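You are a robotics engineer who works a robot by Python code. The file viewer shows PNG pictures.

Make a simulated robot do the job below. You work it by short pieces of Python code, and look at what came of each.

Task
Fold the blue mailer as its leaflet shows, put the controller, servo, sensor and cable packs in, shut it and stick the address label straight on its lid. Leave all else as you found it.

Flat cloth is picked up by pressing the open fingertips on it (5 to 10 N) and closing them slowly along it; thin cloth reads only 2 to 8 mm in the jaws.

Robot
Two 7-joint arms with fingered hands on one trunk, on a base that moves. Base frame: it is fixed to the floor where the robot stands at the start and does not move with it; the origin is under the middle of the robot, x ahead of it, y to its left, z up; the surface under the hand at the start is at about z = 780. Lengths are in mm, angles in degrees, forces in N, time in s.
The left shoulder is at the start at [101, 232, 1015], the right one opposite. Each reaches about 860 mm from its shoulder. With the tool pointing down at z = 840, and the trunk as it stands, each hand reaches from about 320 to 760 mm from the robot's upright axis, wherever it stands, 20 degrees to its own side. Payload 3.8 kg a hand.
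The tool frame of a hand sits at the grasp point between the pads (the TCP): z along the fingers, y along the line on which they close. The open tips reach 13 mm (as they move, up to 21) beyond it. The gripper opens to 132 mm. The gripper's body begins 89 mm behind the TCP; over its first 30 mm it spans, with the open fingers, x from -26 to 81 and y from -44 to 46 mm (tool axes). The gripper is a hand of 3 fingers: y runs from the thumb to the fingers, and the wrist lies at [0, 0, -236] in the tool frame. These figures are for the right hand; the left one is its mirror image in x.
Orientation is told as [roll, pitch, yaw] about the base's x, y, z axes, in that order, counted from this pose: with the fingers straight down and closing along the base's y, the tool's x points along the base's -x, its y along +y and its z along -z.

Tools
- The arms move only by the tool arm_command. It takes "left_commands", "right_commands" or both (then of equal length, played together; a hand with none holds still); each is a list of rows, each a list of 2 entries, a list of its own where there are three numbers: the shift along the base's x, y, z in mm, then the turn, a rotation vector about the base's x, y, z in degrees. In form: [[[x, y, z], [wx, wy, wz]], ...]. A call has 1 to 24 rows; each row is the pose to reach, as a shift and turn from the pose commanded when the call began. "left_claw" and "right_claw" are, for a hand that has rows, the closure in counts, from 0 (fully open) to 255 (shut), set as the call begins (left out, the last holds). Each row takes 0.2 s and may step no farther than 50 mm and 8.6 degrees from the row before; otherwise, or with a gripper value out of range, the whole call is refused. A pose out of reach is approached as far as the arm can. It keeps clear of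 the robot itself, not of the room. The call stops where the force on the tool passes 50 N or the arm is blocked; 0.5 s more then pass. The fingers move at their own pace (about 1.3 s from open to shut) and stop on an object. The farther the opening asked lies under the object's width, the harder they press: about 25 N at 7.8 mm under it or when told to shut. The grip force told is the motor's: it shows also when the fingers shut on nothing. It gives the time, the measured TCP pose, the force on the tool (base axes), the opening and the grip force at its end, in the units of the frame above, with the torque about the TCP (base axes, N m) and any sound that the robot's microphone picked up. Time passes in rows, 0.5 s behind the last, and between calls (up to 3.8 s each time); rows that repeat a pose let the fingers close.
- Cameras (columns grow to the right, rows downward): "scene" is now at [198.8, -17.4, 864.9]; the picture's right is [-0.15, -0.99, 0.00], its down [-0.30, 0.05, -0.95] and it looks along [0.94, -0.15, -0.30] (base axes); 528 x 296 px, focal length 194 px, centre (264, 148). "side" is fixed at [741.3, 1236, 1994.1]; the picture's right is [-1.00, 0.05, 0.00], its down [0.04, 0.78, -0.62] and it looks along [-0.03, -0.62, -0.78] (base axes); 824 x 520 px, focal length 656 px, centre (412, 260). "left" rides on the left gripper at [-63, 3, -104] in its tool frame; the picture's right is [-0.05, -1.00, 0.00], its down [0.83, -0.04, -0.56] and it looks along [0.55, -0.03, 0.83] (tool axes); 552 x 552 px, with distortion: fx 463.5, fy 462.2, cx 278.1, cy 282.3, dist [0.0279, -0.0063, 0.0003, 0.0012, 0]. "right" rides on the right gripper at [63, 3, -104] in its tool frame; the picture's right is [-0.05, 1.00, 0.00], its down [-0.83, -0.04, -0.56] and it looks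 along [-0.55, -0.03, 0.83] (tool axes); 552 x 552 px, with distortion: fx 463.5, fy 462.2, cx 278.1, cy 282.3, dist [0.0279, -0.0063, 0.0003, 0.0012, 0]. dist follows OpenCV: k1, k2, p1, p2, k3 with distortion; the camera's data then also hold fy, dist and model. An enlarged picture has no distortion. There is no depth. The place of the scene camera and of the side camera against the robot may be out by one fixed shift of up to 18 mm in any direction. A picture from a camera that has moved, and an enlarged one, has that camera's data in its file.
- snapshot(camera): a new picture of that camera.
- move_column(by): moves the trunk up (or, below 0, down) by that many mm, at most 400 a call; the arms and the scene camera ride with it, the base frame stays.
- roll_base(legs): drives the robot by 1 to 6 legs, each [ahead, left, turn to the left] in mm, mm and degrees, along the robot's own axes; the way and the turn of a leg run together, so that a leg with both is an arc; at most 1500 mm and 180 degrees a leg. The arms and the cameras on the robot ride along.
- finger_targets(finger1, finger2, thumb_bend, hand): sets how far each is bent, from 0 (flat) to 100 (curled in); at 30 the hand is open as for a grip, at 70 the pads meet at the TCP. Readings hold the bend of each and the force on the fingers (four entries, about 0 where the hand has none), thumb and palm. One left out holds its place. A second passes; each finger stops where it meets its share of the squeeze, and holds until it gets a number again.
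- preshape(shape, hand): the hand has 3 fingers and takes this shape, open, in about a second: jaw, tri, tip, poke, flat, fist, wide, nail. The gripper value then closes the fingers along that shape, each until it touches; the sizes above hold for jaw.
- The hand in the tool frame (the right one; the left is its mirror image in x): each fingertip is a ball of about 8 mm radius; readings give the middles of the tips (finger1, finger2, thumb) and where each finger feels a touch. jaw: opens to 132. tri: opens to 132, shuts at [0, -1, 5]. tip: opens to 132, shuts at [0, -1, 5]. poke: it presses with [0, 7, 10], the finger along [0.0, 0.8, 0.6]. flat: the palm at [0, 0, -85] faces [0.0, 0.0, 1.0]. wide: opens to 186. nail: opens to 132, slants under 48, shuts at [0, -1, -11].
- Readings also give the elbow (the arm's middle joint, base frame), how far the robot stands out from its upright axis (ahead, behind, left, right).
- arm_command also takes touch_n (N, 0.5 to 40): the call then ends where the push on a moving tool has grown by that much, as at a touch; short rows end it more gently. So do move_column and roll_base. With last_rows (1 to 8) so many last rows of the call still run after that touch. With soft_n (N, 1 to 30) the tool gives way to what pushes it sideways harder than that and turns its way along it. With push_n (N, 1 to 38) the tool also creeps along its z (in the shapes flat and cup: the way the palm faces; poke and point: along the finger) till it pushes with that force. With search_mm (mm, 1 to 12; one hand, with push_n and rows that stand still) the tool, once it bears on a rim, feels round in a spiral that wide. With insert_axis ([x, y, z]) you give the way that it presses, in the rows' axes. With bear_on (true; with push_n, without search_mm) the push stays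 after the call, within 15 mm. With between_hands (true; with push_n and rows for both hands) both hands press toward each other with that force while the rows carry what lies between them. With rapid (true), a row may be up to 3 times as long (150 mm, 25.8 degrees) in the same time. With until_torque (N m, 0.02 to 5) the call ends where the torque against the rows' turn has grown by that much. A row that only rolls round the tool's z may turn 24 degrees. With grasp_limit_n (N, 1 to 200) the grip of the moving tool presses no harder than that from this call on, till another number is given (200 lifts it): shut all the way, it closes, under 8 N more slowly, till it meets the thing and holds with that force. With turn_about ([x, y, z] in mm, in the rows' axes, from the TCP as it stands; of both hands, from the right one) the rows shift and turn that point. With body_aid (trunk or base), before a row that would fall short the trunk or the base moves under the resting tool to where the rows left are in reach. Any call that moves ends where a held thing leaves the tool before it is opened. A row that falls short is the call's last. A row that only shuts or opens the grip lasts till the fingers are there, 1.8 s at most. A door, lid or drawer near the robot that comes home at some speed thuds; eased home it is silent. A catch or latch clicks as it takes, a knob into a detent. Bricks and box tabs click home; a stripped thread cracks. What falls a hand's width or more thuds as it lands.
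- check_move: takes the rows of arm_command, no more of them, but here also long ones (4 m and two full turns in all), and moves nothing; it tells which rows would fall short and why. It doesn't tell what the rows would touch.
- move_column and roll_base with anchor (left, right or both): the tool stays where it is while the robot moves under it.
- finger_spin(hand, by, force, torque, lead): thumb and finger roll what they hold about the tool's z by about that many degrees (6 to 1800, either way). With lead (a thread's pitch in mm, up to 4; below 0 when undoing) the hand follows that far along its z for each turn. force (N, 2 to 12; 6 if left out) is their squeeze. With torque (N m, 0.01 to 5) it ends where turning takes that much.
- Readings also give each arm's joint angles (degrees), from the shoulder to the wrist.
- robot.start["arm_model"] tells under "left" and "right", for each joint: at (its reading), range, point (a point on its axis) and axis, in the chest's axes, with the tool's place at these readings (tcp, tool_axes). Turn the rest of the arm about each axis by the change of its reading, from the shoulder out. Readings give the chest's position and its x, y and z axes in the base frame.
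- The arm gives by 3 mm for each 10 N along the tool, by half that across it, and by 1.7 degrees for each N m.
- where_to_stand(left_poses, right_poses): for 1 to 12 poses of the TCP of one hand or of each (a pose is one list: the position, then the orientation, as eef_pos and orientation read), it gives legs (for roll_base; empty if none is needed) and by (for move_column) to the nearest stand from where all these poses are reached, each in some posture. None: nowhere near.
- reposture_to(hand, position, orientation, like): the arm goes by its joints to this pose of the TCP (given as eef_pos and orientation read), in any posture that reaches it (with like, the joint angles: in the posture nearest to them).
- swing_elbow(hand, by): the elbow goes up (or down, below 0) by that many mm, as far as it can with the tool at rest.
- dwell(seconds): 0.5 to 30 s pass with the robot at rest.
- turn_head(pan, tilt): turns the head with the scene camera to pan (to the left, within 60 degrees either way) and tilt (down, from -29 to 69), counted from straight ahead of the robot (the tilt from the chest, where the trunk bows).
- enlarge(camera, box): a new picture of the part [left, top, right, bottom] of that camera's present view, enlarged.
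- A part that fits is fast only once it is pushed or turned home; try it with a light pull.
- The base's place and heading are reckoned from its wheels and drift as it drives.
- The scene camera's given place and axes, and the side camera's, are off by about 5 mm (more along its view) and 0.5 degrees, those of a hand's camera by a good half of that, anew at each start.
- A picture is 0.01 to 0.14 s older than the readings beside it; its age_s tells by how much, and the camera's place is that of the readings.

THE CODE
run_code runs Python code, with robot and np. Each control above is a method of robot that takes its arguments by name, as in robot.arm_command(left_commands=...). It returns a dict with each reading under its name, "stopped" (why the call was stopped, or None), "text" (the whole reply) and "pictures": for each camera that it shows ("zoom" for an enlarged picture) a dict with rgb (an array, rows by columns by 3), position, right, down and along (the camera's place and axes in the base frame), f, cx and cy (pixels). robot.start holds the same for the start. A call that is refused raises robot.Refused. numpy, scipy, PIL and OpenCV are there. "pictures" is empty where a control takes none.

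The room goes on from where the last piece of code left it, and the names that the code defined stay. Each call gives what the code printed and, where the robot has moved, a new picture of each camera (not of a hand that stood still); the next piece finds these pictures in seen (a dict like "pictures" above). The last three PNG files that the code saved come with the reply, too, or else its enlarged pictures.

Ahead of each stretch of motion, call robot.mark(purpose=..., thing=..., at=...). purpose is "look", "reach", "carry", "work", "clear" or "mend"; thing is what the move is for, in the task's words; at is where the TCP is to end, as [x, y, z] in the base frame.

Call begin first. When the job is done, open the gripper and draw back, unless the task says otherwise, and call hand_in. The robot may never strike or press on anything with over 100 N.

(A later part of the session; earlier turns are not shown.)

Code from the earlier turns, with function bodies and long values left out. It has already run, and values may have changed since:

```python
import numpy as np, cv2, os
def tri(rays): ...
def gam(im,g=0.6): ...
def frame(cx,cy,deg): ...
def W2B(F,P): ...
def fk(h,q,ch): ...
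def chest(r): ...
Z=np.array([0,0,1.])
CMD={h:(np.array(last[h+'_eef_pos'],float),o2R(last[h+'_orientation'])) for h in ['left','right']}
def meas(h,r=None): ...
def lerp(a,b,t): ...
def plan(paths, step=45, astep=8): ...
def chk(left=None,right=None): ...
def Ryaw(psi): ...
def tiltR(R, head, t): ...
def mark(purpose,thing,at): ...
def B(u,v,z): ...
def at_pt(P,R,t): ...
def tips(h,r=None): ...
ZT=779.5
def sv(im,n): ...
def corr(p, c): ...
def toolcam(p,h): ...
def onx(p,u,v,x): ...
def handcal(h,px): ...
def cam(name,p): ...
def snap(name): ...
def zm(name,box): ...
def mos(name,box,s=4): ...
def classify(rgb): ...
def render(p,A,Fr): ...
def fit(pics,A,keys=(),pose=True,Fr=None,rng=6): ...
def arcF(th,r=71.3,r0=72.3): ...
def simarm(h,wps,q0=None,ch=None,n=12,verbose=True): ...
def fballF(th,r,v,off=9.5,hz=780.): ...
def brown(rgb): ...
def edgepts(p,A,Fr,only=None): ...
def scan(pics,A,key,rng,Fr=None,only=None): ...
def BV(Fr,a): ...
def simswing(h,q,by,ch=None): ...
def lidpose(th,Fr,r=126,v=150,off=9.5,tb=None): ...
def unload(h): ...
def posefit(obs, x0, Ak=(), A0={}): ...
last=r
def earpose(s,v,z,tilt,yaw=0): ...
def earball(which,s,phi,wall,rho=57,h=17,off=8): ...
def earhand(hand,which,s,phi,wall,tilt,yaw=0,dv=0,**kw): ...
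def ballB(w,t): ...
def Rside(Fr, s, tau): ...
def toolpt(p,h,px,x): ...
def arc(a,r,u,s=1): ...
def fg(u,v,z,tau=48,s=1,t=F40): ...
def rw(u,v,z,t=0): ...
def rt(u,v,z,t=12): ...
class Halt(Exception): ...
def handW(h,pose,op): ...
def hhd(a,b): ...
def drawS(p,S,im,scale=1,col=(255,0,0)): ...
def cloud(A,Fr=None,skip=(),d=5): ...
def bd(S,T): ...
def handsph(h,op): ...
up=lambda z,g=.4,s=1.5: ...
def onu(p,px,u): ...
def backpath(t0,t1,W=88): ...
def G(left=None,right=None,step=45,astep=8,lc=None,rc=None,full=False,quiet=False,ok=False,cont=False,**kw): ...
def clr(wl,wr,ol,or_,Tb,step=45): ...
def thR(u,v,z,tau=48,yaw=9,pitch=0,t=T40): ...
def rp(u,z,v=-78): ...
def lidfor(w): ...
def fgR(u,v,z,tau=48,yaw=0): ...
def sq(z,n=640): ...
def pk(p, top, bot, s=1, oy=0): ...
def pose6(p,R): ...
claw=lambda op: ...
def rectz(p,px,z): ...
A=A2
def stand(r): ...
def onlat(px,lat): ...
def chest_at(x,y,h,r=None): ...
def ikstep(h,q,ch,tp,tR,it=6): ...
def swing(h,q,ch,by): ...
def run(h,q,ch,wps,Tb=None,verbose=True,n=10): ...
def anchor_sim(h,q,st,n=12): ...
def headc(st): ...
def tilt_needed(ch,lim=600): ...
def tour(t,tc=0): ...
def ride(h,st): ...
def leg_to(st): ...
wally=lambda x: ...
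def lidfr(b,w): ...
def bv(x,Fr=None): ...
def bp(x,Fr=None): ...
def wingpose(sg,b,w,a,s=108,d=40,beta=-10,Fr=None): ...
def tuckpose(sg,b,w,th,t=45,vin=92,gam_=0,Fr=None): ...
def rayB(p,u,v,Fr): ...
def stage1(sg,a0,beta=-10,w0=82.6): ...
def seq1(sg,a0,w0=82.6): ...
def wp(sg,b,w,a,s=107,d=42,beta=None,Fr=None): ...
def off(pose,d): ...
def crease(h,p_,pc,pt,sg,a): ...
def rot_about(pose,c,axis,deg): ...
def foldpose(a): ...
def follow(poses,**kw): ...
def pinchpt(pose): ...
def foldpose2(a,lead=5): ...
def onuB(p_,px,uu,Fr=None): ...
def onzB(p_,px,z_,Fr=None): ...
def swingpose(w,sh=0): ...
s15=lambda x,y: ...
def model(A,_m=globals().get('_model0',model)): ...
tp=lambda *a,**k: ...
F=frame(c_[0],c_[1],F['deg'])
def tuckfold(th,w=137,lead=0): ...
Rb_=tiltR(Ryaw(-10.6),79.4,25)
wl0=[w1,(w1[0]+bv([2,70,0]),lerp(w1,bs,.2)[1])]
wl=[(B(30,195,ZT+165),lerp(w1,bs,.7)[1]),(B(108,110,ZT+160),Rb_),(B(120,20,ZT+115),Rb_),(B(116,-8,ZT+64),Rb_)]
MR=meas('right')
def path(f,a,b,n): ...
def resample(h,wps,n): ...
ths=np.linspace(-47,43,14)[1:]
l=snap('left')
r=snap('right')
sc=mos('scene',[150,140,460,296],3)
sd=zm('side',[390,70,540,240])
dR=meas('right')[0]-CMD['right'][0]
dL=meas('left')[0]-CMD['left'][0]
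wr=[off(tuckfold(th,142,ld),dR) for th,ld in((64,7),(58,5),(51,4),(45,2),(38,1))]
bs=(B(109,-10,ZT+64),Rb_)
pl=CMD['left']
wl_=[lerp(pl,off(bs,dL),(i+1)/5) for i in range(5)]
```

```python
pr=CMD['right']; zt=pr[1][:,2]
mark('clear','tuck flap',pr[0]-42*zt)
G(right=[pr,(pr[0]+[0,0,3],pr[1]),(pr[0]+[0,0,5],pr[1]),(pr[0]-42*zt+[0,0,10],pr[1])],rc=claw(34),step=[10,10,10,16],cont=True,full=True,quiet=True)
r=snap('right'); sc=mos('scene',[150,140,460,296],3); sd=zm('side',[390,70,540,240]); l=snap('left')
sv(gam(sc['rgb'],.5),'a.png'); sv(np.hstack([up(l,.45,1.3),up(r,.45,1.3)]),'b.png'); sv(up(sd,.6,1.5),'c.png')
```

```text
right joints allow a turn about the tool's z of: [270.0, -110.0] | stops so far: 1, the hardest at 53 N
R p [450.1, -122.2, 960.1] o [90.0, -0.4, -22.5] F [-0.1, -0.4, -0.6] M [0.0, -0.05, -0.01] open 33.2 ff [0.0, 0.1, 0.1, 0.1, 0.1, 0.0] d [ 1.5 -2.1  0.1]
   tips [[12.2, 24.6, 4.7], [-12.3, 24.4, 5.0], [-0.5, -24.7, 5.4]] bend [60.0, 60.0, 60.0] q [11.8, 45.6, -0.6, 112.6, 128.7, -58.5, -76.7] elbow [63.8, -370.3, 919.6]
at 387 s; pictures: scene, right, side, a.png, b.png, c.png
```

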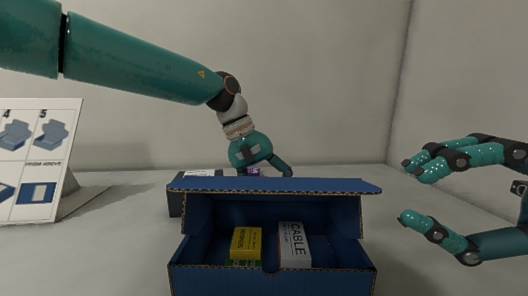

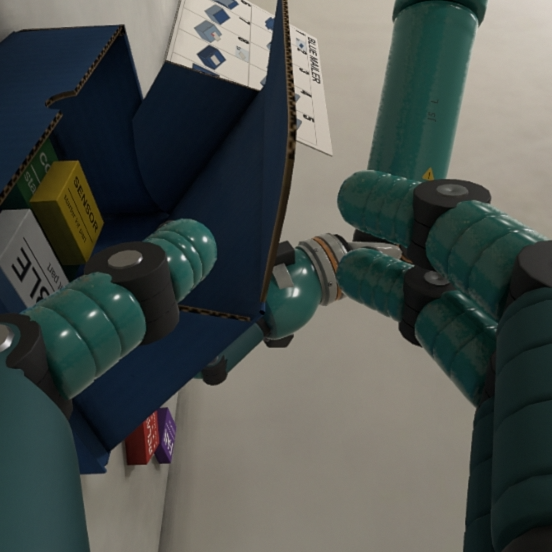

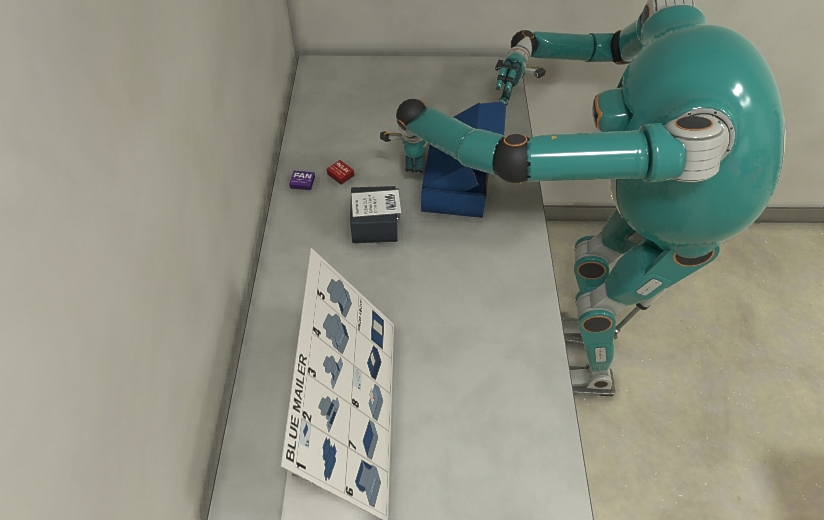

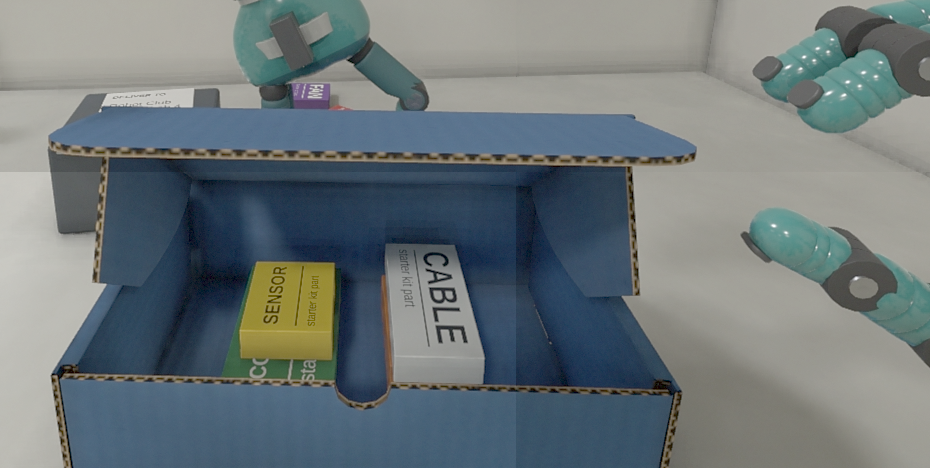

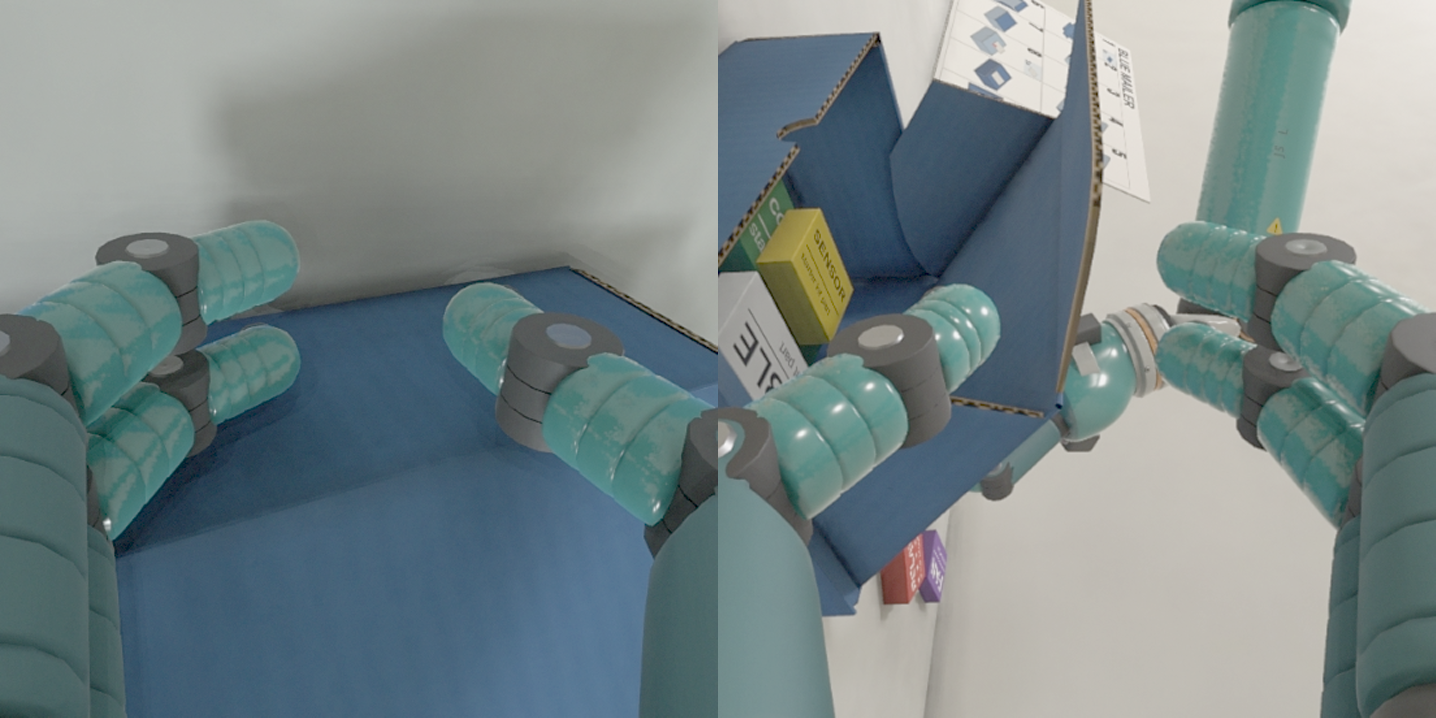

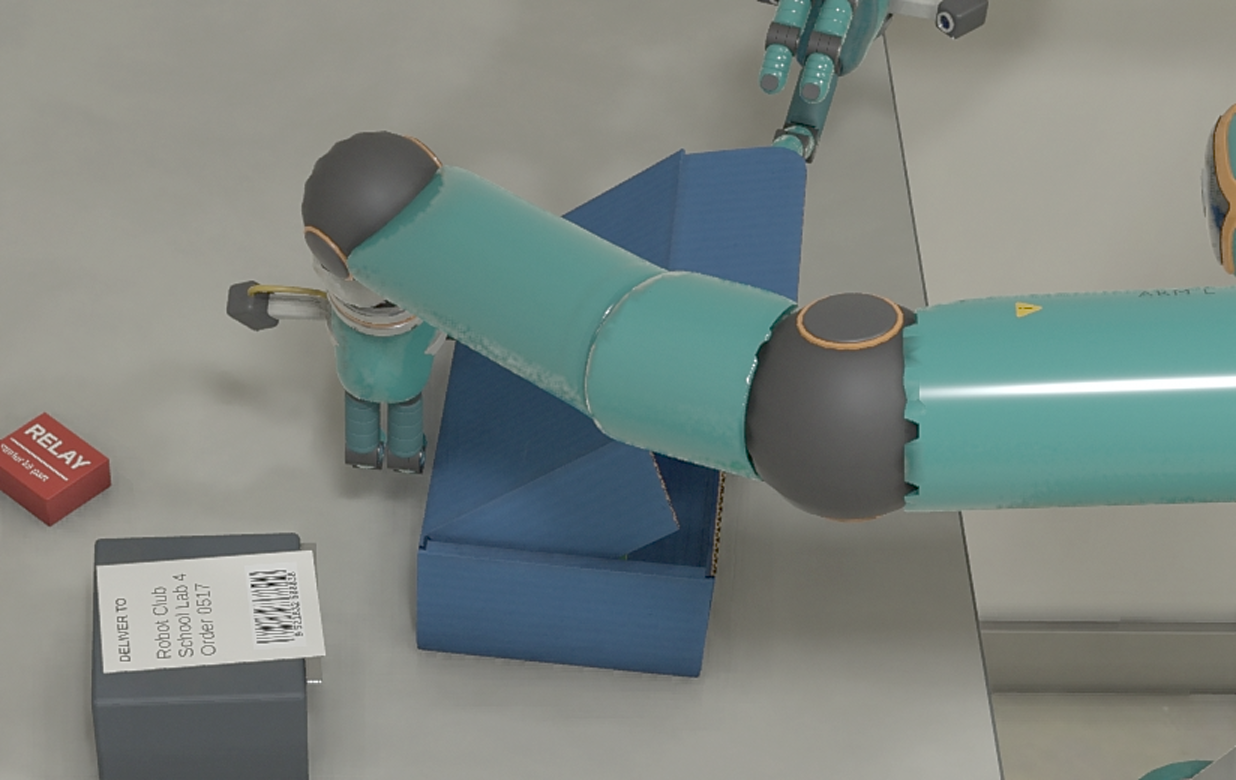

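```python
print('back bottom',onzB(l,(438.5,205),0),onzB(l,(232,238),0))
Fsc=frame(*(F['c']-2*F['u']-3.5*F['v'])[:2],F['deg'])     # head camera reads 2 short, 3.5 right
Fside=frame(F['c'][0]-3.5,F['c'][1]+3.0,F['deg'])
for n_1,px in(('rim FR outer',(680,392)),('rim FL outer',(53,376)),('notch L',(336,381)),('notch R',(391,383))): print(n_1,onzB(sc,px,77,Fsc))
for n_1,px,z_ in(('BL bottom',(417,648),0),('FL bottom',(700,676),0),('FL top',(713,578),77),('BL top',(419,548),77)): print(n_1,onzB(sd,s15(*px),z_,Fside))
for n_1,a,b in(('lid corner R',(634,116),(683,151)),('wing L corner',(96,281),(678,526)),('tuck tip R',(668,157),(806,165))):
    P_,e=tri([rayB(sc,*a,Fsc),rayB(sd,*s15(*b),Fside)]); print(n_1,(P_-[0,0,ZT]).round(1),np.round(e,1))
for n_1,a,b in(('lid corner R',(634,116),(263,314)),('tuck corner',(694,148),(292,145)),('wing R top',(629,168),(250,319))):
    P_,e=tri([rayB(sc,*a,Fsc),rayB(r,*b,F)]); print(n_1,(P_-[0,0,ZT]).round(1),np.round(e,1))
print('L tips',[(W2B(F,t_)-[0,0,ZT]).round(1) for t_ in tips('left')])
```

```text
back bottom [  78.4 -127.3    0. ] [ 79.8 -19.4   0. ]
rim FR outer [ -75.8 -121.7   77. ]
rim FL outer [-77.6 119.9  77. ]
notch L [-75.8   9.5  77. ]
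notch R [-75.9 -11.8  77. ]
BL bottom [ 81.1 115.9   0. ]
FL bottom [-73.6 114.2   0. ]
FL top [-73.6 115.   77. ]
BL top [ 81.3 115.4  77. ]
lid corner R [ -32.5 -112.1  171.5] [0.3 0.3]
wing L corner [-53.9 109.2 104.1] [2.2 2.2]
tuck tip R [-98.8 -90.5 186.4] [0.5 0.5]
lid corner R [ -34.7 -110.9  173. ] [0.7 0.7]
tuck corner [-98.5 -97.6 187.8] [1.1 1.1]
wing R top [ -37.8 -111.1  160.4] [9.2 9.2]
L tips [array([119. ,   8.3,  48.4]), array([96.2,  8. , 48.8]), array([108.3, -34. ,  69.1])]
at 387 s; pictures: none, as the robot has not moved
```

```python
c_=F['c']+1.0*F['u']-2.0*F['v']; F=frame(c_[0],c_[1],-10.9)
A.update(back=86,lid=54.4,tuck=27,wL=90,wR=90); Tb=cloud(A,F,d=6)
def ballB(phi,th,t,hu=81.5):
    p,e=np.radians(phi),np.radians(phi-th)
    cr=np.array([hu-149*np.cos(p),77+149*np.sin(p)]); et=np.array([-np.cos(e),np.sin(e)]); no=np.array([np.sin(e),np.cos(e)])
    return cr+t*et+9.5*no, cr+68*et, cr
RP=tiltR(Ryaw(-10.9),169.1,10); F2T=np.array([-12.3,24.4,5.0])
def push(phi,th,t,hu=81.5,dz=0):
    b=ballB(phi,th,t,hu)[0]; return at_pt(B(b[0],8,ZT+b[1]+dz),RP,F2T)
hov=at_pt(B(-76,8,ZT+215),RP,F2T)
pr=CMD['right']
tr=[(pr[0]+bv([0,-12,30]),lerp(pr,hov,.25)[1]),(B(-85,-105,ZT+232),lerp(pr,hov,.7)[1]),hov]
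pp=[push(39.5,45,46,80),push(38.5,60,44,81),push(37,75,41,82),push(35,90,38,82.5),push(33,102,36,82.5),push(26,103,36,82.5),push(19,102,36,82.5)]
for p in pp: print((W2B(F,p[0]+p[1]@F2T)-[0,0,ZT]).round(1),end=' ')
print(); ch=chest(last); run('right',np.array(last['right_joint angles']),ch,tr+pp); clr(None,tr,30,33,Tb,step=20); chk(None,tr+pp)
print([round(hhd(handW('right',p,33),handW('left',meas('left'),30))) for p in tr+pp])
q_=np.array(last['left_joint angles']); pts=fk('left',q_,ch)[2]; S=np.array([np.r_[pts[3]+(pts[5]-pts[3])*s_,50] for s_ in np.linspace(0,1,9)])
print('to left forearm',[round(hhd(handW('right',p,33),S)) for p in tr+pp])
```

```text
[-81.7   8.  176.8] [-80.    8.  162.5] [-75.2   8.  148.9] [-69.1   8.  136.8] [-64.2   8.  127.9] [-68.8   8.  109.4] [-72.2   8.   90.9] 
[ 446. -132.  990.] wall 61 err 0.0 forearm 999 q [ 18.  66.  -1. 123. 118. -54. -56.] el [  87. -437. 1016.]
[ 462.  -90. 1012.] wall 47 err 0.0 forearm 999 q [ 68.  70. -33. 130.  92. -79. -13.] el [ 246. -425. 1126.]
[474.  -2. 997.] wall 95 err 0.0 forearm 999 q [  95.   41.  -57.  118.   84. -104.    5.] el [ 388. -281. 1159.]
[469.  -1. 959.] wall 234 err 0.0 forearm 999 q [  92.   40.  -60.  120.   79. -102.    6.] el [ 385. -284. 1136.]
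[470.  -1. 945.] wall 233 err 0.0 forearm 999 q [  90.   40.  -61.  119.   77. -101.    6.] el [ 383. -285. 1128.]
[475.  -2. 931.] wall 232 err 0.0 forearm 999 q [  89.   40.  -63.  119.   75. -100.    5.] el [ 382. -286. 1121.]
[481.  -3. 919.] wall 231 err 0.0 forearm 999 q [ 88.  40. -64. 117.  74. -99.   3.] el [ 381. -286. 1115.]
[486.  -4. 910.] wall 231 err 0.0 forearm 999 q [ 87.  40. -64. 116.  73. -98.   2.] el [ 380. -286. 1110.]
[482.  -3. 892.] wall 230 err 0.0 forearm 999 q [ 86.  39. -66. 117.  70. -96.   3.] el [ 377. -287. 1099.]
[478.  -3. 873.] wall 230 err 0.0 forearm 999 q [ 84.  39. -68. 117.  68. -95.   3.] el [ 375. -287. 1089.]
[(209, -1, 32), (213, -1, 36), (216, -1, 43), (209, -1, 38), (203, -1, 35), (197, -1, 32), (191, -1, 30), (184, -1, 30), (178, -1, 31), (166, -1, 23), (155, -1, 20), (145, -1, 20), (137, -1, 19), (131, -1, 14)]
chk: every row is in reach
[216, 178, 131, 132, 129, 124, 117, 113, 119, 122]
to left forearm [241, 187, 109, 126, 130, 129, 126, 124, 130, 137]
at 387 s; pictures: scene, side
```

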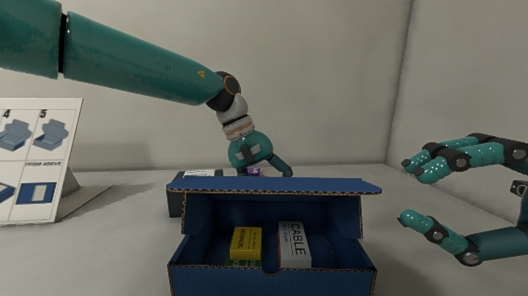

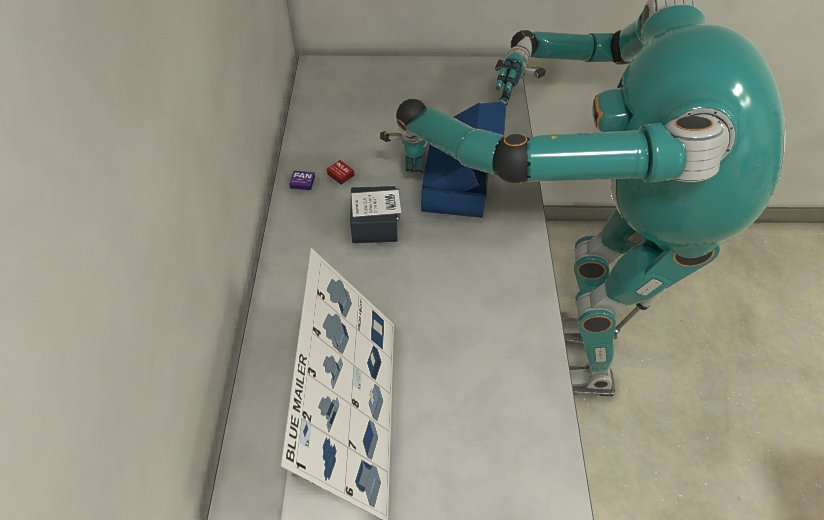

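```python
hov=at_pt(B(-81,8,ZT+213),RP,F2T); tr[2]=hov; tr[1]=(tr[1][0]+bv([6,0,0]),tr[1][1])
mark('reach','tuck flap',pp[0][0])
G(right=tr,step=42,astep=8.2,quiet=True,full=True)
def f2(): return (W2B(F,tips('right')[1])-[0,0,ZT]).round(1)
print(f2()); dR=meas('right')[0]-CMD['right'][0]
mark('work','tuck flap',pp[-1][0])
G(right=[off(p,dR) for p in pp[:3]],step=[14,8,8],full=False); print(f2())
def look():
    global r,sc,sd,l
    r=snap('right'); sc=mos('scene',[150,140,420,296],3); sd=zm('side',[405,130,515,230]); l=snap('left')
    sv(gam(sc['rgb'],.5),'a.png'); sv(np.hstack([up(l,.45,1.3),up(r,.45,1.3)]),'b.png'); sv(up(sd,.55,1.5),'c.png')
look()
```

```text
right joints allow a turn about the tool's z of: [160.0, -170.0] | stops so far: 1, the hardest at 53 N
R p [468.6, -0.2, 993.4] o [-0.2, -10.0, -10.7] F [0.0, -0.1, 0.9] M [-0.02, -0.04, 0.0] open 33.3 ff [0.0, 0.0, 0.0, 0.0, 0.0, 0.1] d [-0.9  0.9 -1.9]
   tips [[11.7, 25.2, 4.3], [-12.3, 24.4, 5.0], [-0.5, -24.7, 5.4]] bend [60.0, 60.0, 60.0] q [97.7, 41.9, -59.6, 118.7, 85.4, -102.1, 6.6] elbow [386.9, -282.2, 1170.6]
[-82.2   8.8 211. ]
right joints allow a turn about the tool's z of: [170.0, -180.0] | stops so far: 1, the hardest at 53 N
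L p [669.6, -31.8, 844.7] o [-24.8, -0.1, -10.5] F [-0.8, 0.7, -0.8] M [0.02, 0.0, -0.05] open 29.8 ff [0.0, 0.1, 0.1, 0.1, 0.0, 0.0] d [ 2.2 -3.2  0.2]
R p [474.9, -4.0, 934.2] o [0.1, -10.0, -10.8] F [-1.5, -0.7, 3.1] M [0.02, 0.03, -0.03] open 34.3 ff [0.4, 1.5, 0.0, 0.0, 0.6, 0.0] d [-1.3 -0.8  1.1]
[-75.2   6.2 152. ]
at 392 s; pictures: scene, right, side, a.png, b.png, c.png
```

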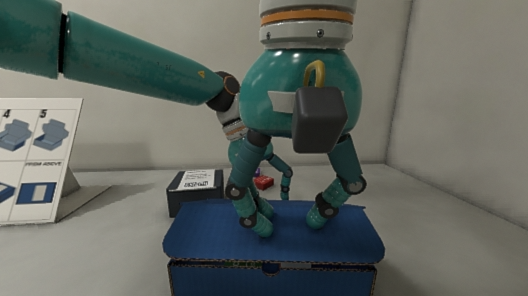

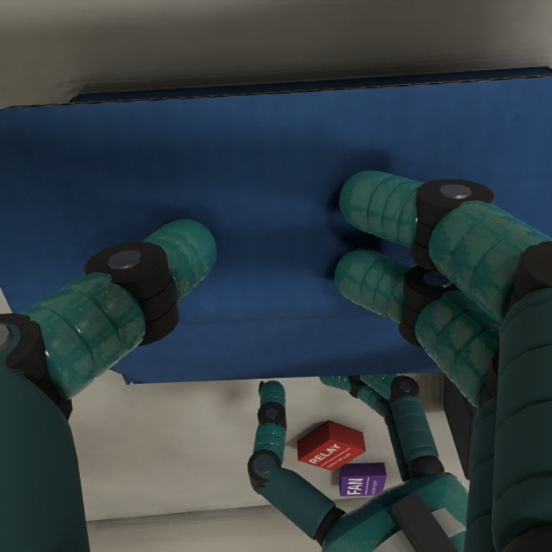

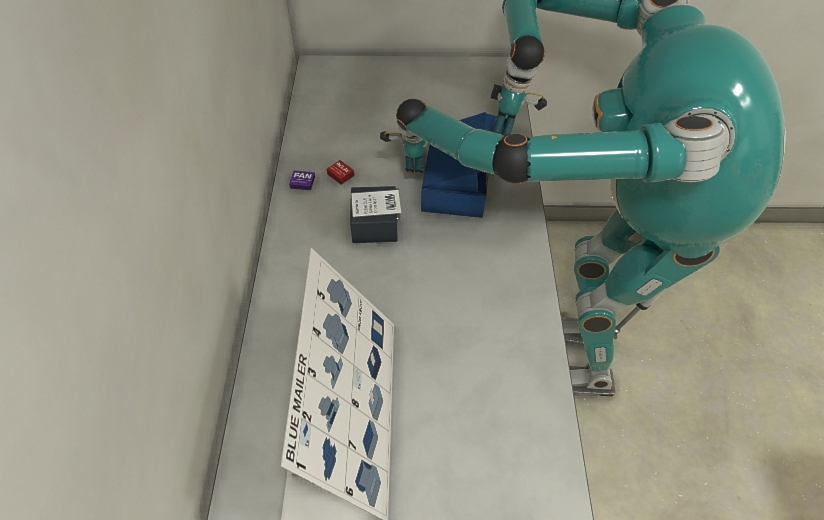

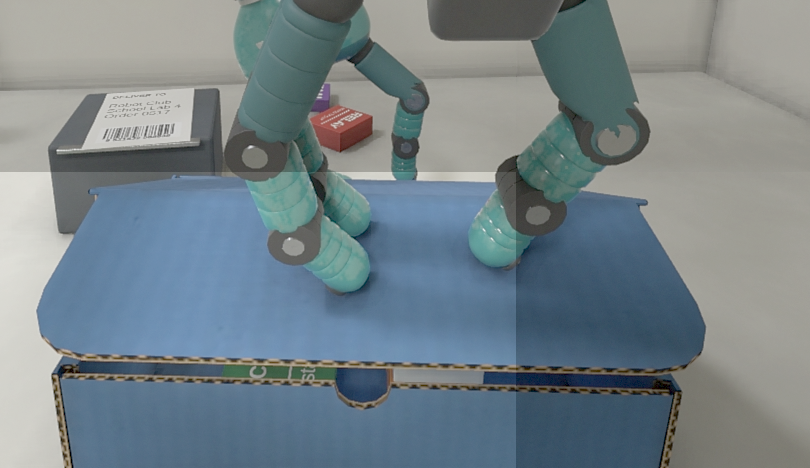

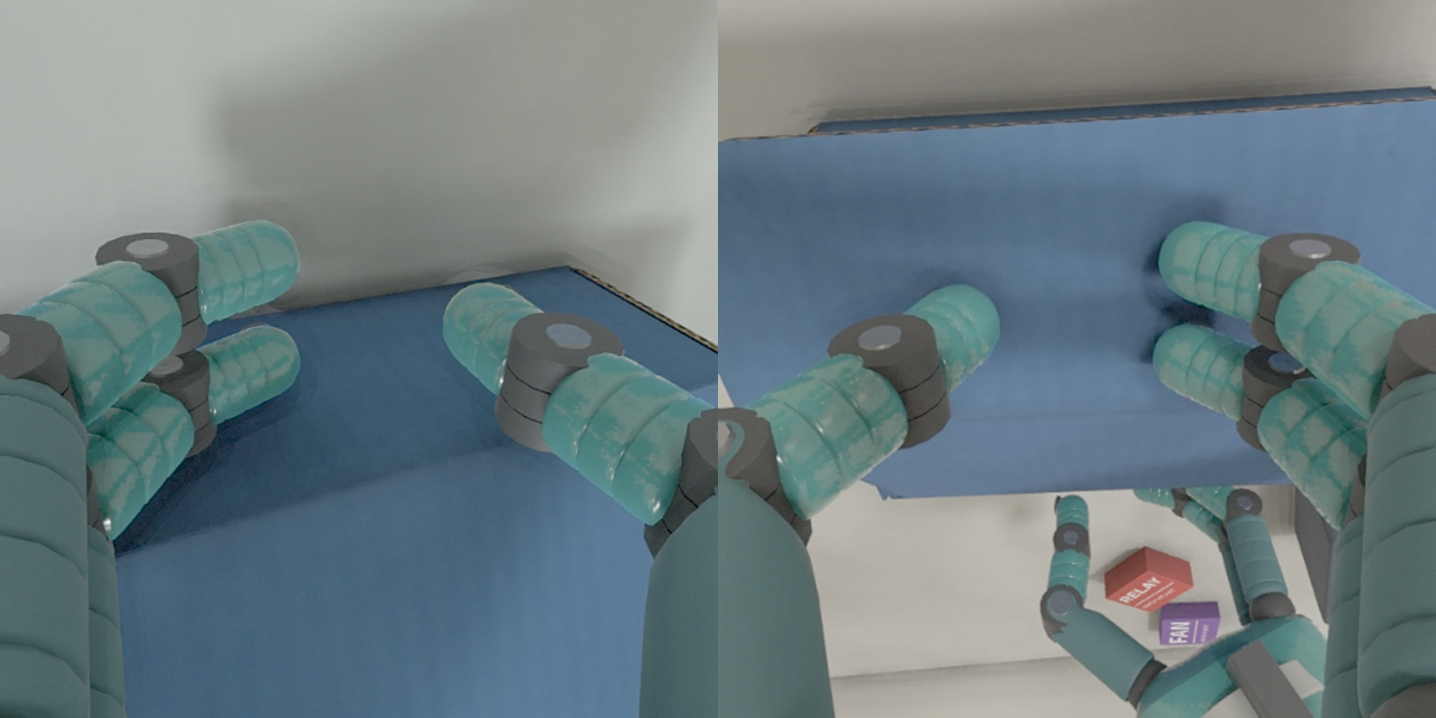

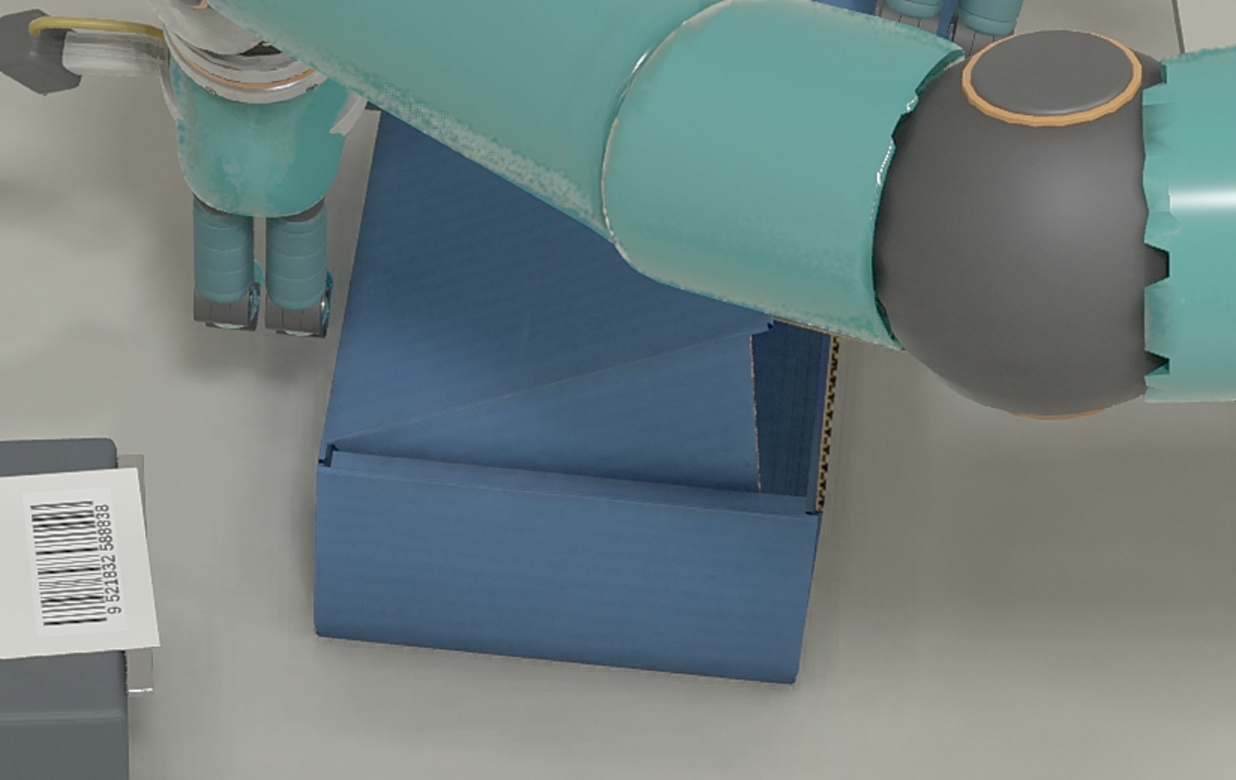

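```python
Fsc=frame(*(F['c']-2*F['u']-3.5*F['v'])[:2],F['deg']); Fside=frame(F['c'][0]-4.5,F['c'][1]+4.5,F['deg'])
def T3(a,b,pa=None,pb=None):
    P_,e=tri([a,b]); return (P_-[0,0,ZT]).round(1),np.round(e,1)
print('lid corner L',T3(rayB(sc,92,190,Fsc),rayB(sd,*s15(772,322),Fside)))
print('lid corner R',T3(rayB(sc,646,203,Fsc),rayB(r,112,371,F)))
def onvB(p_,px,vv,Fr=None):
    o,d=rayB(p_,*px,Fr or F); return (o+d*(vv-o[1])/d[1]-[0,0,ZT]).round(1)
def line2(pa,pxa,Fa,pb,pxb,Fb):
    # edge along v seen in two cameras: intersect in the u-z plane
    o1,d1=rayB(pa,*pxa,Fa); o2,d2=rayB(pb,*pxb,Fb); M=np.array([[d1[0],-d2[0]],[d1[2],-d2[2]]]); t=np.linalg.solve(M,(o2-o1)[[0,2]]); return ((o1+t[0]*d1)-[0,0,ZT]).round(1)
print('tuck tip',line2(sc,(370,361),Fsc,r,(290,91),F),'crease',line2(sc,(400,194),Fsc,r,(280,319),F))
print('side lid L on v',onvB(sd,s15(772,322),112,Fside),'hinge',onvB(sd,s15(333,443),113,Fside),'FL top',onzB(sd,s15(820,513),77,Fside),'BL bottom',onzB(sd,s15(315,634),0,Fside))
print([(W2B(F,t_)-[0,0,ZT]).round(1) for t_ in tips('right')], np.array(last['right_wrist_force'])@np.array([F['u'],F['v'],Z]).T, last['right_touch'])
print(robot.dwell.__doc__)
```

```text
lid corner L (array([-54.5, 108.6, 146.1]), array([2.6, 2.6]))
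lid corner R (array([-97. , -66.3, 181.4]), array([18.2, 18.2]))
tuck tip [-120.6   -0.7  129.5] crease [-52.2 -13.1 144. ]
side lid L on v [-52.9 112.  152.2] hinge [ 77.1 113.   83. ] FL top [-74.4 114.6  77. ] BL bottom [ 80.8 117.2   0. ]
[array([-99. ,   7. , 148.5]), array([-75.2,   6.2, 152. ]), array([-86.7, -42.9, 149.4])] [-1.34057126 -0.97101426  3.1       ] [[6.6, 24.3, 14.7], [-16.3, 23.4, 13.7], [-4.1, -28.1, 13.6]]
None
at 392 s; pictures: none, as the robot has not moved
```

```python
FM=np.array([0,58.5,5.0])
def RPt(t_): return tiltR(Ryaw(79.1),169.1,t_)
def push2(phi,th,t,tl,hu=80,dz=0,v=6):
    b=ballB(phi,th,t,hu)[0]; return at_pt(B(b[0],v,ZT+b[1]+dz),RPt(tl),FM)
A.update(back=88,lid=62,tuck=28); Tb=cloud(A,F,d=6)
pr=CMD['right']; hov=push2(30,28,47,-4,dz=22)
tr=[(pr[0]+bv([-3,0,32]),pr[1]),hov]
pp=[push2(29.5,32,47,-4),push2(29,50,45,-2),push2(29,70,43,3),push2(31,85,41,8,81),push2(32,100,39,14,82),push2(25,101,39,16,82),push2(19,100,39,18,82)]
for p in pp: print((W2B(F,p[0]+p[1]@FM)-[0,0,ZT]).round(1),'thumb',(W2B(F,p[0]+p[1]@[0,-59,4])-[0,0,ZT]).round(),'hh',round(hhd(handW('right',p,100),handW('left',meas('left'),30))))
ch=chest(last); run('right',np.array(last['right_joint angles']),ch,tr+pp); c_=clr(None,tr,30,100,Tb,step=20); ok_=chk(None,tr+pp)
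assert ok_ and c_[2:,2].min()>5 and c_[:,0].min()>30
mark('mend','tuck flap',hov[0])
G(right=tr[:1],step=16,quiet=True)
G(right=tr[1:],rc=claw(100),step=30,astep=8.3,full=True)
look()
```

```text
[-97.1   6.  157.8] thumb [ 20.   6. 151.] hh 27
[-95.7   6.  142. ] thumb [ 22.   6. 139.] hh 25
[-89.    6.  128.2] thumb [ 28.   6. 135.] hh 21
[-78.5   6.  126.2] thumb [ 38.   6. 143.] hh 16
[-67.8   6.  123.4] thumb [ 46.   6. 153.] hh 14
[-71.7   6.  104.4] thumb [ 41.   6. 138.] hh 15
[-74.4   6.   88.5] thumb [ 37.   6. 126.] hh 20
[473.  -3. 965.] wall 228 err 0.0 forearm 999 q [ 97.  43. -66. 119.  83. -96.   6.] el [ 385. -289. 1170.]
[530.  10. 965.] wall 227 err 0.0 forearm 999 q [  99.   37.  -66.   93.   94.  -97. -102.] el [ 401. -253. 1168.]
[528.  10. 938.] wall 265 err 0.0 forearm 999 q [  97.   36.  -67.   93.   91.  -95. -102.] el [ 400. -254. 1153.]
[530.  10. 924.] wall 262 err 0.0 forearm 999 q [  96.   36.  -68.   95.   89.  -93. -101.] el [ 399. -256. 1147.]
[536.   9. 916.] wall 259 err 0.0 forearm 999 q [ 95.  37. -70.  98.  84. -91. -98.] el [ 397. -260. 1145.]
[545.   7. 919.] wall 256 err 0.0 forearm 999 q [ 96.  37. -71. 101.  79. -90. -96.] el [ 397. -262. 1149.]
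[554.   5. 922.] wall 253 err 0.0 forearm 999 q [ 97.  38. -72. 104.  74. -89. -93.] el [ 396. -265. 1153.]
[550.   6. 905.] wall 252 err 0.0 forearm 999 q [ 95.  38. -74. 106.  70. -88. -91.] el [ 395. -266. 1143.]
[546.   7. 891.] wall 252 err 0.0 forearm 999 q [ 94.  38. -75. 108.  66. -87. -88.] el [ 394. -267. 1135.]
[(124, 3, -1), (125, 3, 15), (129, 3, 15), (132, 3, 15), (130, 3, 15), (123, 3, 15), (114, 3, 16), (102, 3, 16), (91, 3, 17), (79, 3, 17), (67, 3, 18), (56, 3, 19), (44, 3, 20), (33, 3, 22)]
chk: every row is in reach
right joints allow a turn about the tool's z of: [170.0, -170.0] | stops so far: 1, the hardest at 53 N
R p [473.6, -2.3, 966.6] o [0.1, -10.0, -10.9] F [-0.2, 0.4, 0.0] M [0.01, -0.02, 0.02] open 34.7 ff [0.2, 0.1, 0.0, 0.0, 0.0, 0.1] d [0.4 0.3 1.5]
right joints allow a turn about the tool's z of: [270.0, -70.0] | stops so far: 1, the hardest at 53 N
L p [669.9, -31.7, 844.8] o [-24.8, -0.1, -10.5] F [0.9, 0.0, 0.6] M [0.0, 0.0, 0.0] open 29.8 ff [0.1, 0.0, 0.1, 0.0, 0.0, 0.0] d [ 2.5 -3.1  0.3]
   tips [[-10.9, 22.9, 5.6], [11.9, 22.5, 5.3], [-0.2, -24.2, 4.6]] bend [61.0, 61.0, 61.0] q [95.6, 28.2, -82.8, 54.2, -69.0, 60.5, -52.0] elbow [500.4, 288.0, 1124.6]
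R p [531.0, 10.6, 966.2] o [4.1, 0.0, 79.3] F [0.5, 0.2, 0.9] M [0.04, 0.02, -0.06] open 101.2 ff [0.3, 0.0, 0.0, 0.0, 0.0, 0.1] d [1.3 0.5 1.2]
   tips [[11.6, 58.4, 6.4], [-12.0, 57.9, 4.9], [-0.4, -58.6, 3.5]] bend [40.0, 40.0, 39.0] q [99.1, 36.2, -65.3, 91.9, 93.5, -97.8, -102.6] elbow [401.4, -249.8, 1166.2]
at 395 s; pictures: scene, right, side, a.png, b.png, c.png
```

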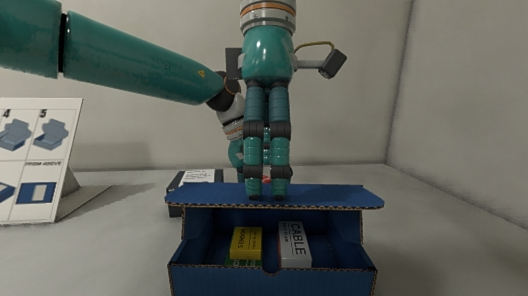

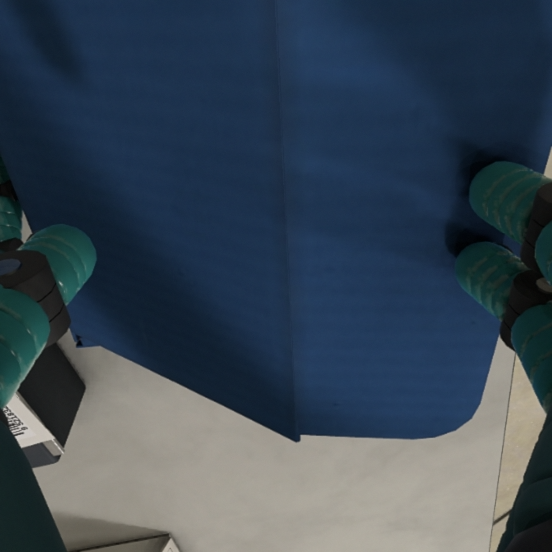

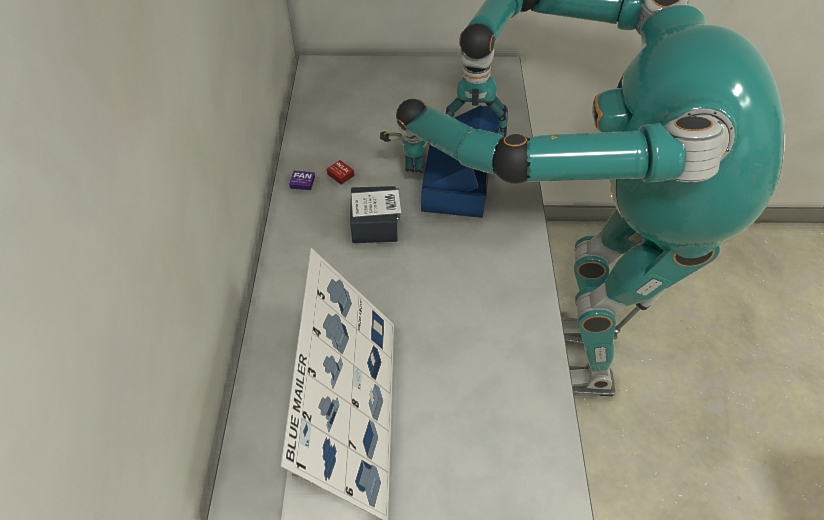

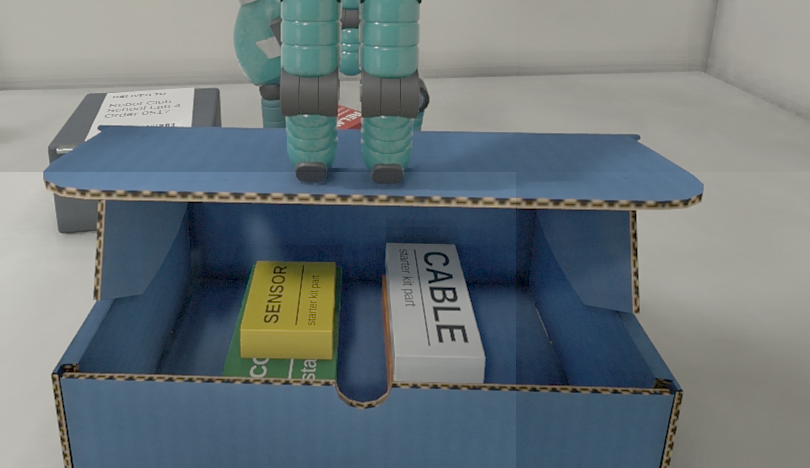

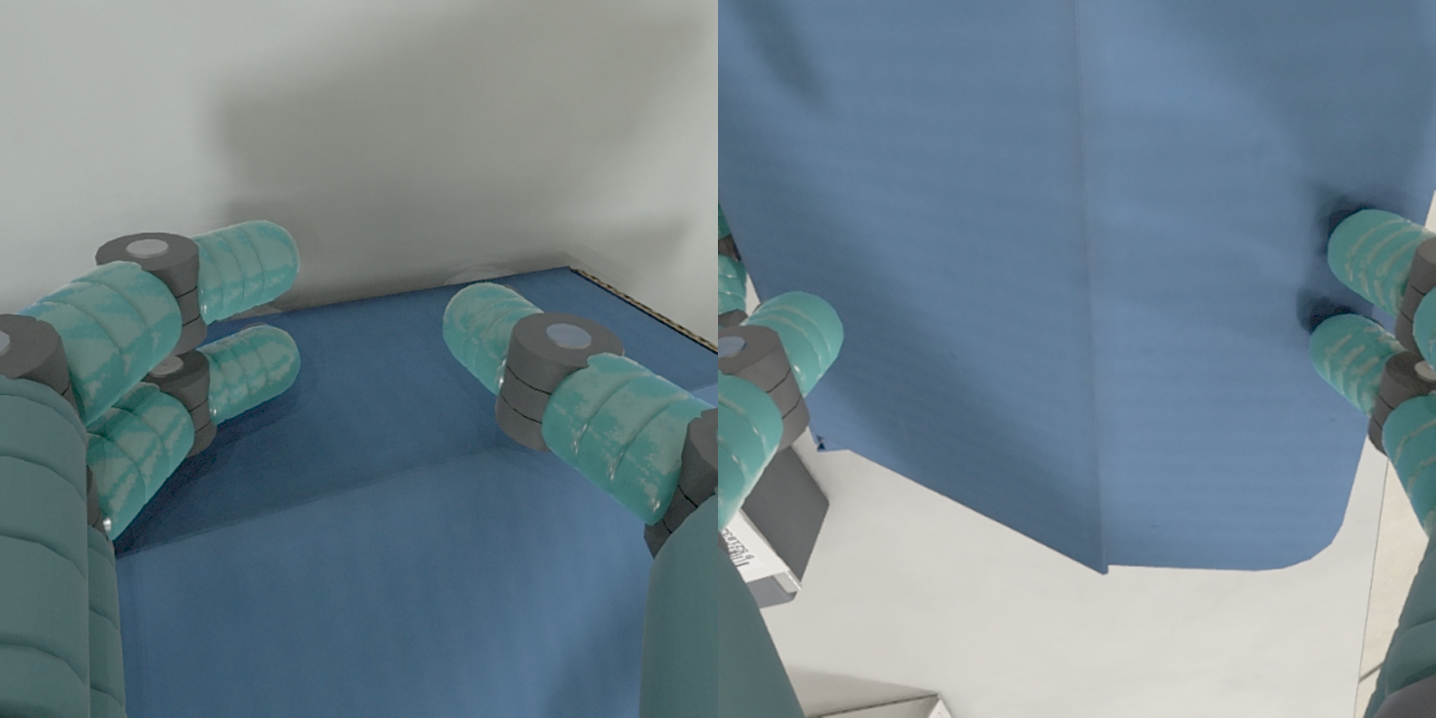

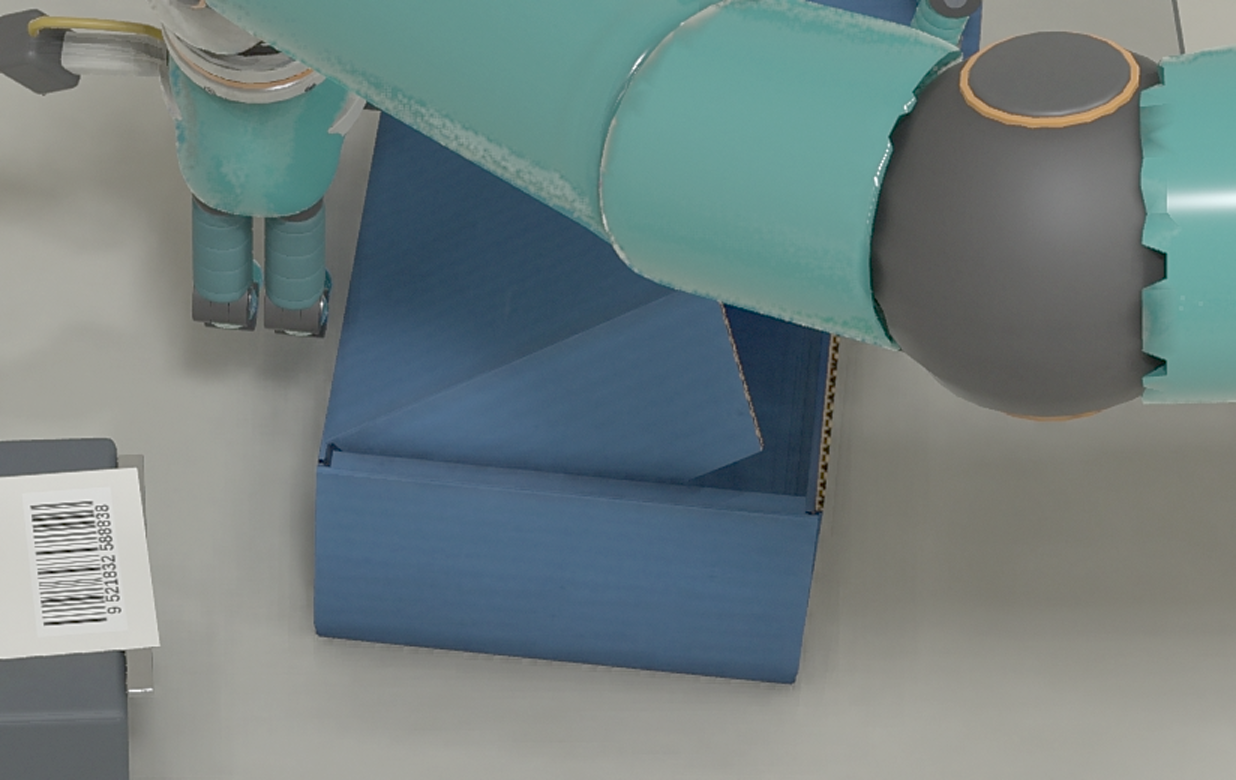

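```python
print('crease',line2(sc,(400,130),Fsc,r,(289,280),F),'tip',line2(sc,(370,197),Fsc,r,(498,340),F))
print('wing corner L',onvB(sd,s15(762,447),111,Fside),T3(rayB(sc,97,298,Fsc),rayB(sd,*s15(762,447),Fside)))
def fm(): return (W2B(F,tips('right')[:2].mean(0))-[0,0,ZT]).round(1)
print(fm(),last['right_touch'])
```

```text
crease [-38.  -13.1 164.8] tip [-107.6    0.2  174.8]
wing corner L [-54.3 111.   99. ] (array([-56.1, 110.9,  96.4]), array([2.5, 2.5]))
[-94.2   6.7 185.2] [[10.1, 62.3, 14.1], None, None]
at 395 s; pictures: none, as the robot has not moved
```

```python
dR=meas('right')[0]-CMD['right'][0]
pp=[push2(37,32,51,-6),push2(36,45,50,-7),push2(35,58,48,-4),push2(34.5,72,46,1)]
print([round(hhd(handW('right',p,100),handW('left',meas('left'),30))) for p in pp],[(W2B(F,p[0]+p[1]@FM)-[0,0,ZT]).round() for p in pp])
mark('work','tuck flap',push2(19,100,42,18,82)[0])
G(right=[off(p,dR) for p in pp],step=8); print(fm(),last['right_touch'],last['right_fingertips'])
look()
```

```text
[26, 23, 20, 18] [array([-89.,   6., 181.]), array([-91.,   6., 166.]), array([-90.,   6., 152.]), array([-85.,   6., 141.])]
right joints allow a turn about the tool's z of: [270.0, -70.0] | stops so far: 1, the hardest at 53 N
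L p [669.6, -31.8, 844.7] o [-24.8, -0.1, -10.5] F [0.1, 0.3, -1.0] M [0.02, -0.01, -0.02] open 29.8 ff [0.0, 0.0, 0.1, 0.0, 0.0, 0.0] d [ 2.2 -3.2  0.2]
R p [539.3, 8.3, 926.2] o [-0.7, -0.1, 79.1] F [-1.9, -0.8, 1.7] M [0.05, 0.14, 0.06] open 100.7 ff [0.9, 1.3, 0.0, 0.1, 0.0, 0.1] d [0.7 0.7 0.9]
[-84.8   6.2 141.2] [[12.9, 60.4, 13.2], [-10.5, 60.8, 12.9], None] [[11.8, 57.3, 4.7], [-12.0, 57.9, 4.9], [-0.4, -58.6, 3.5]]
at 397 s; pictures: scene, right, side, a.png, b.png, c.png
```

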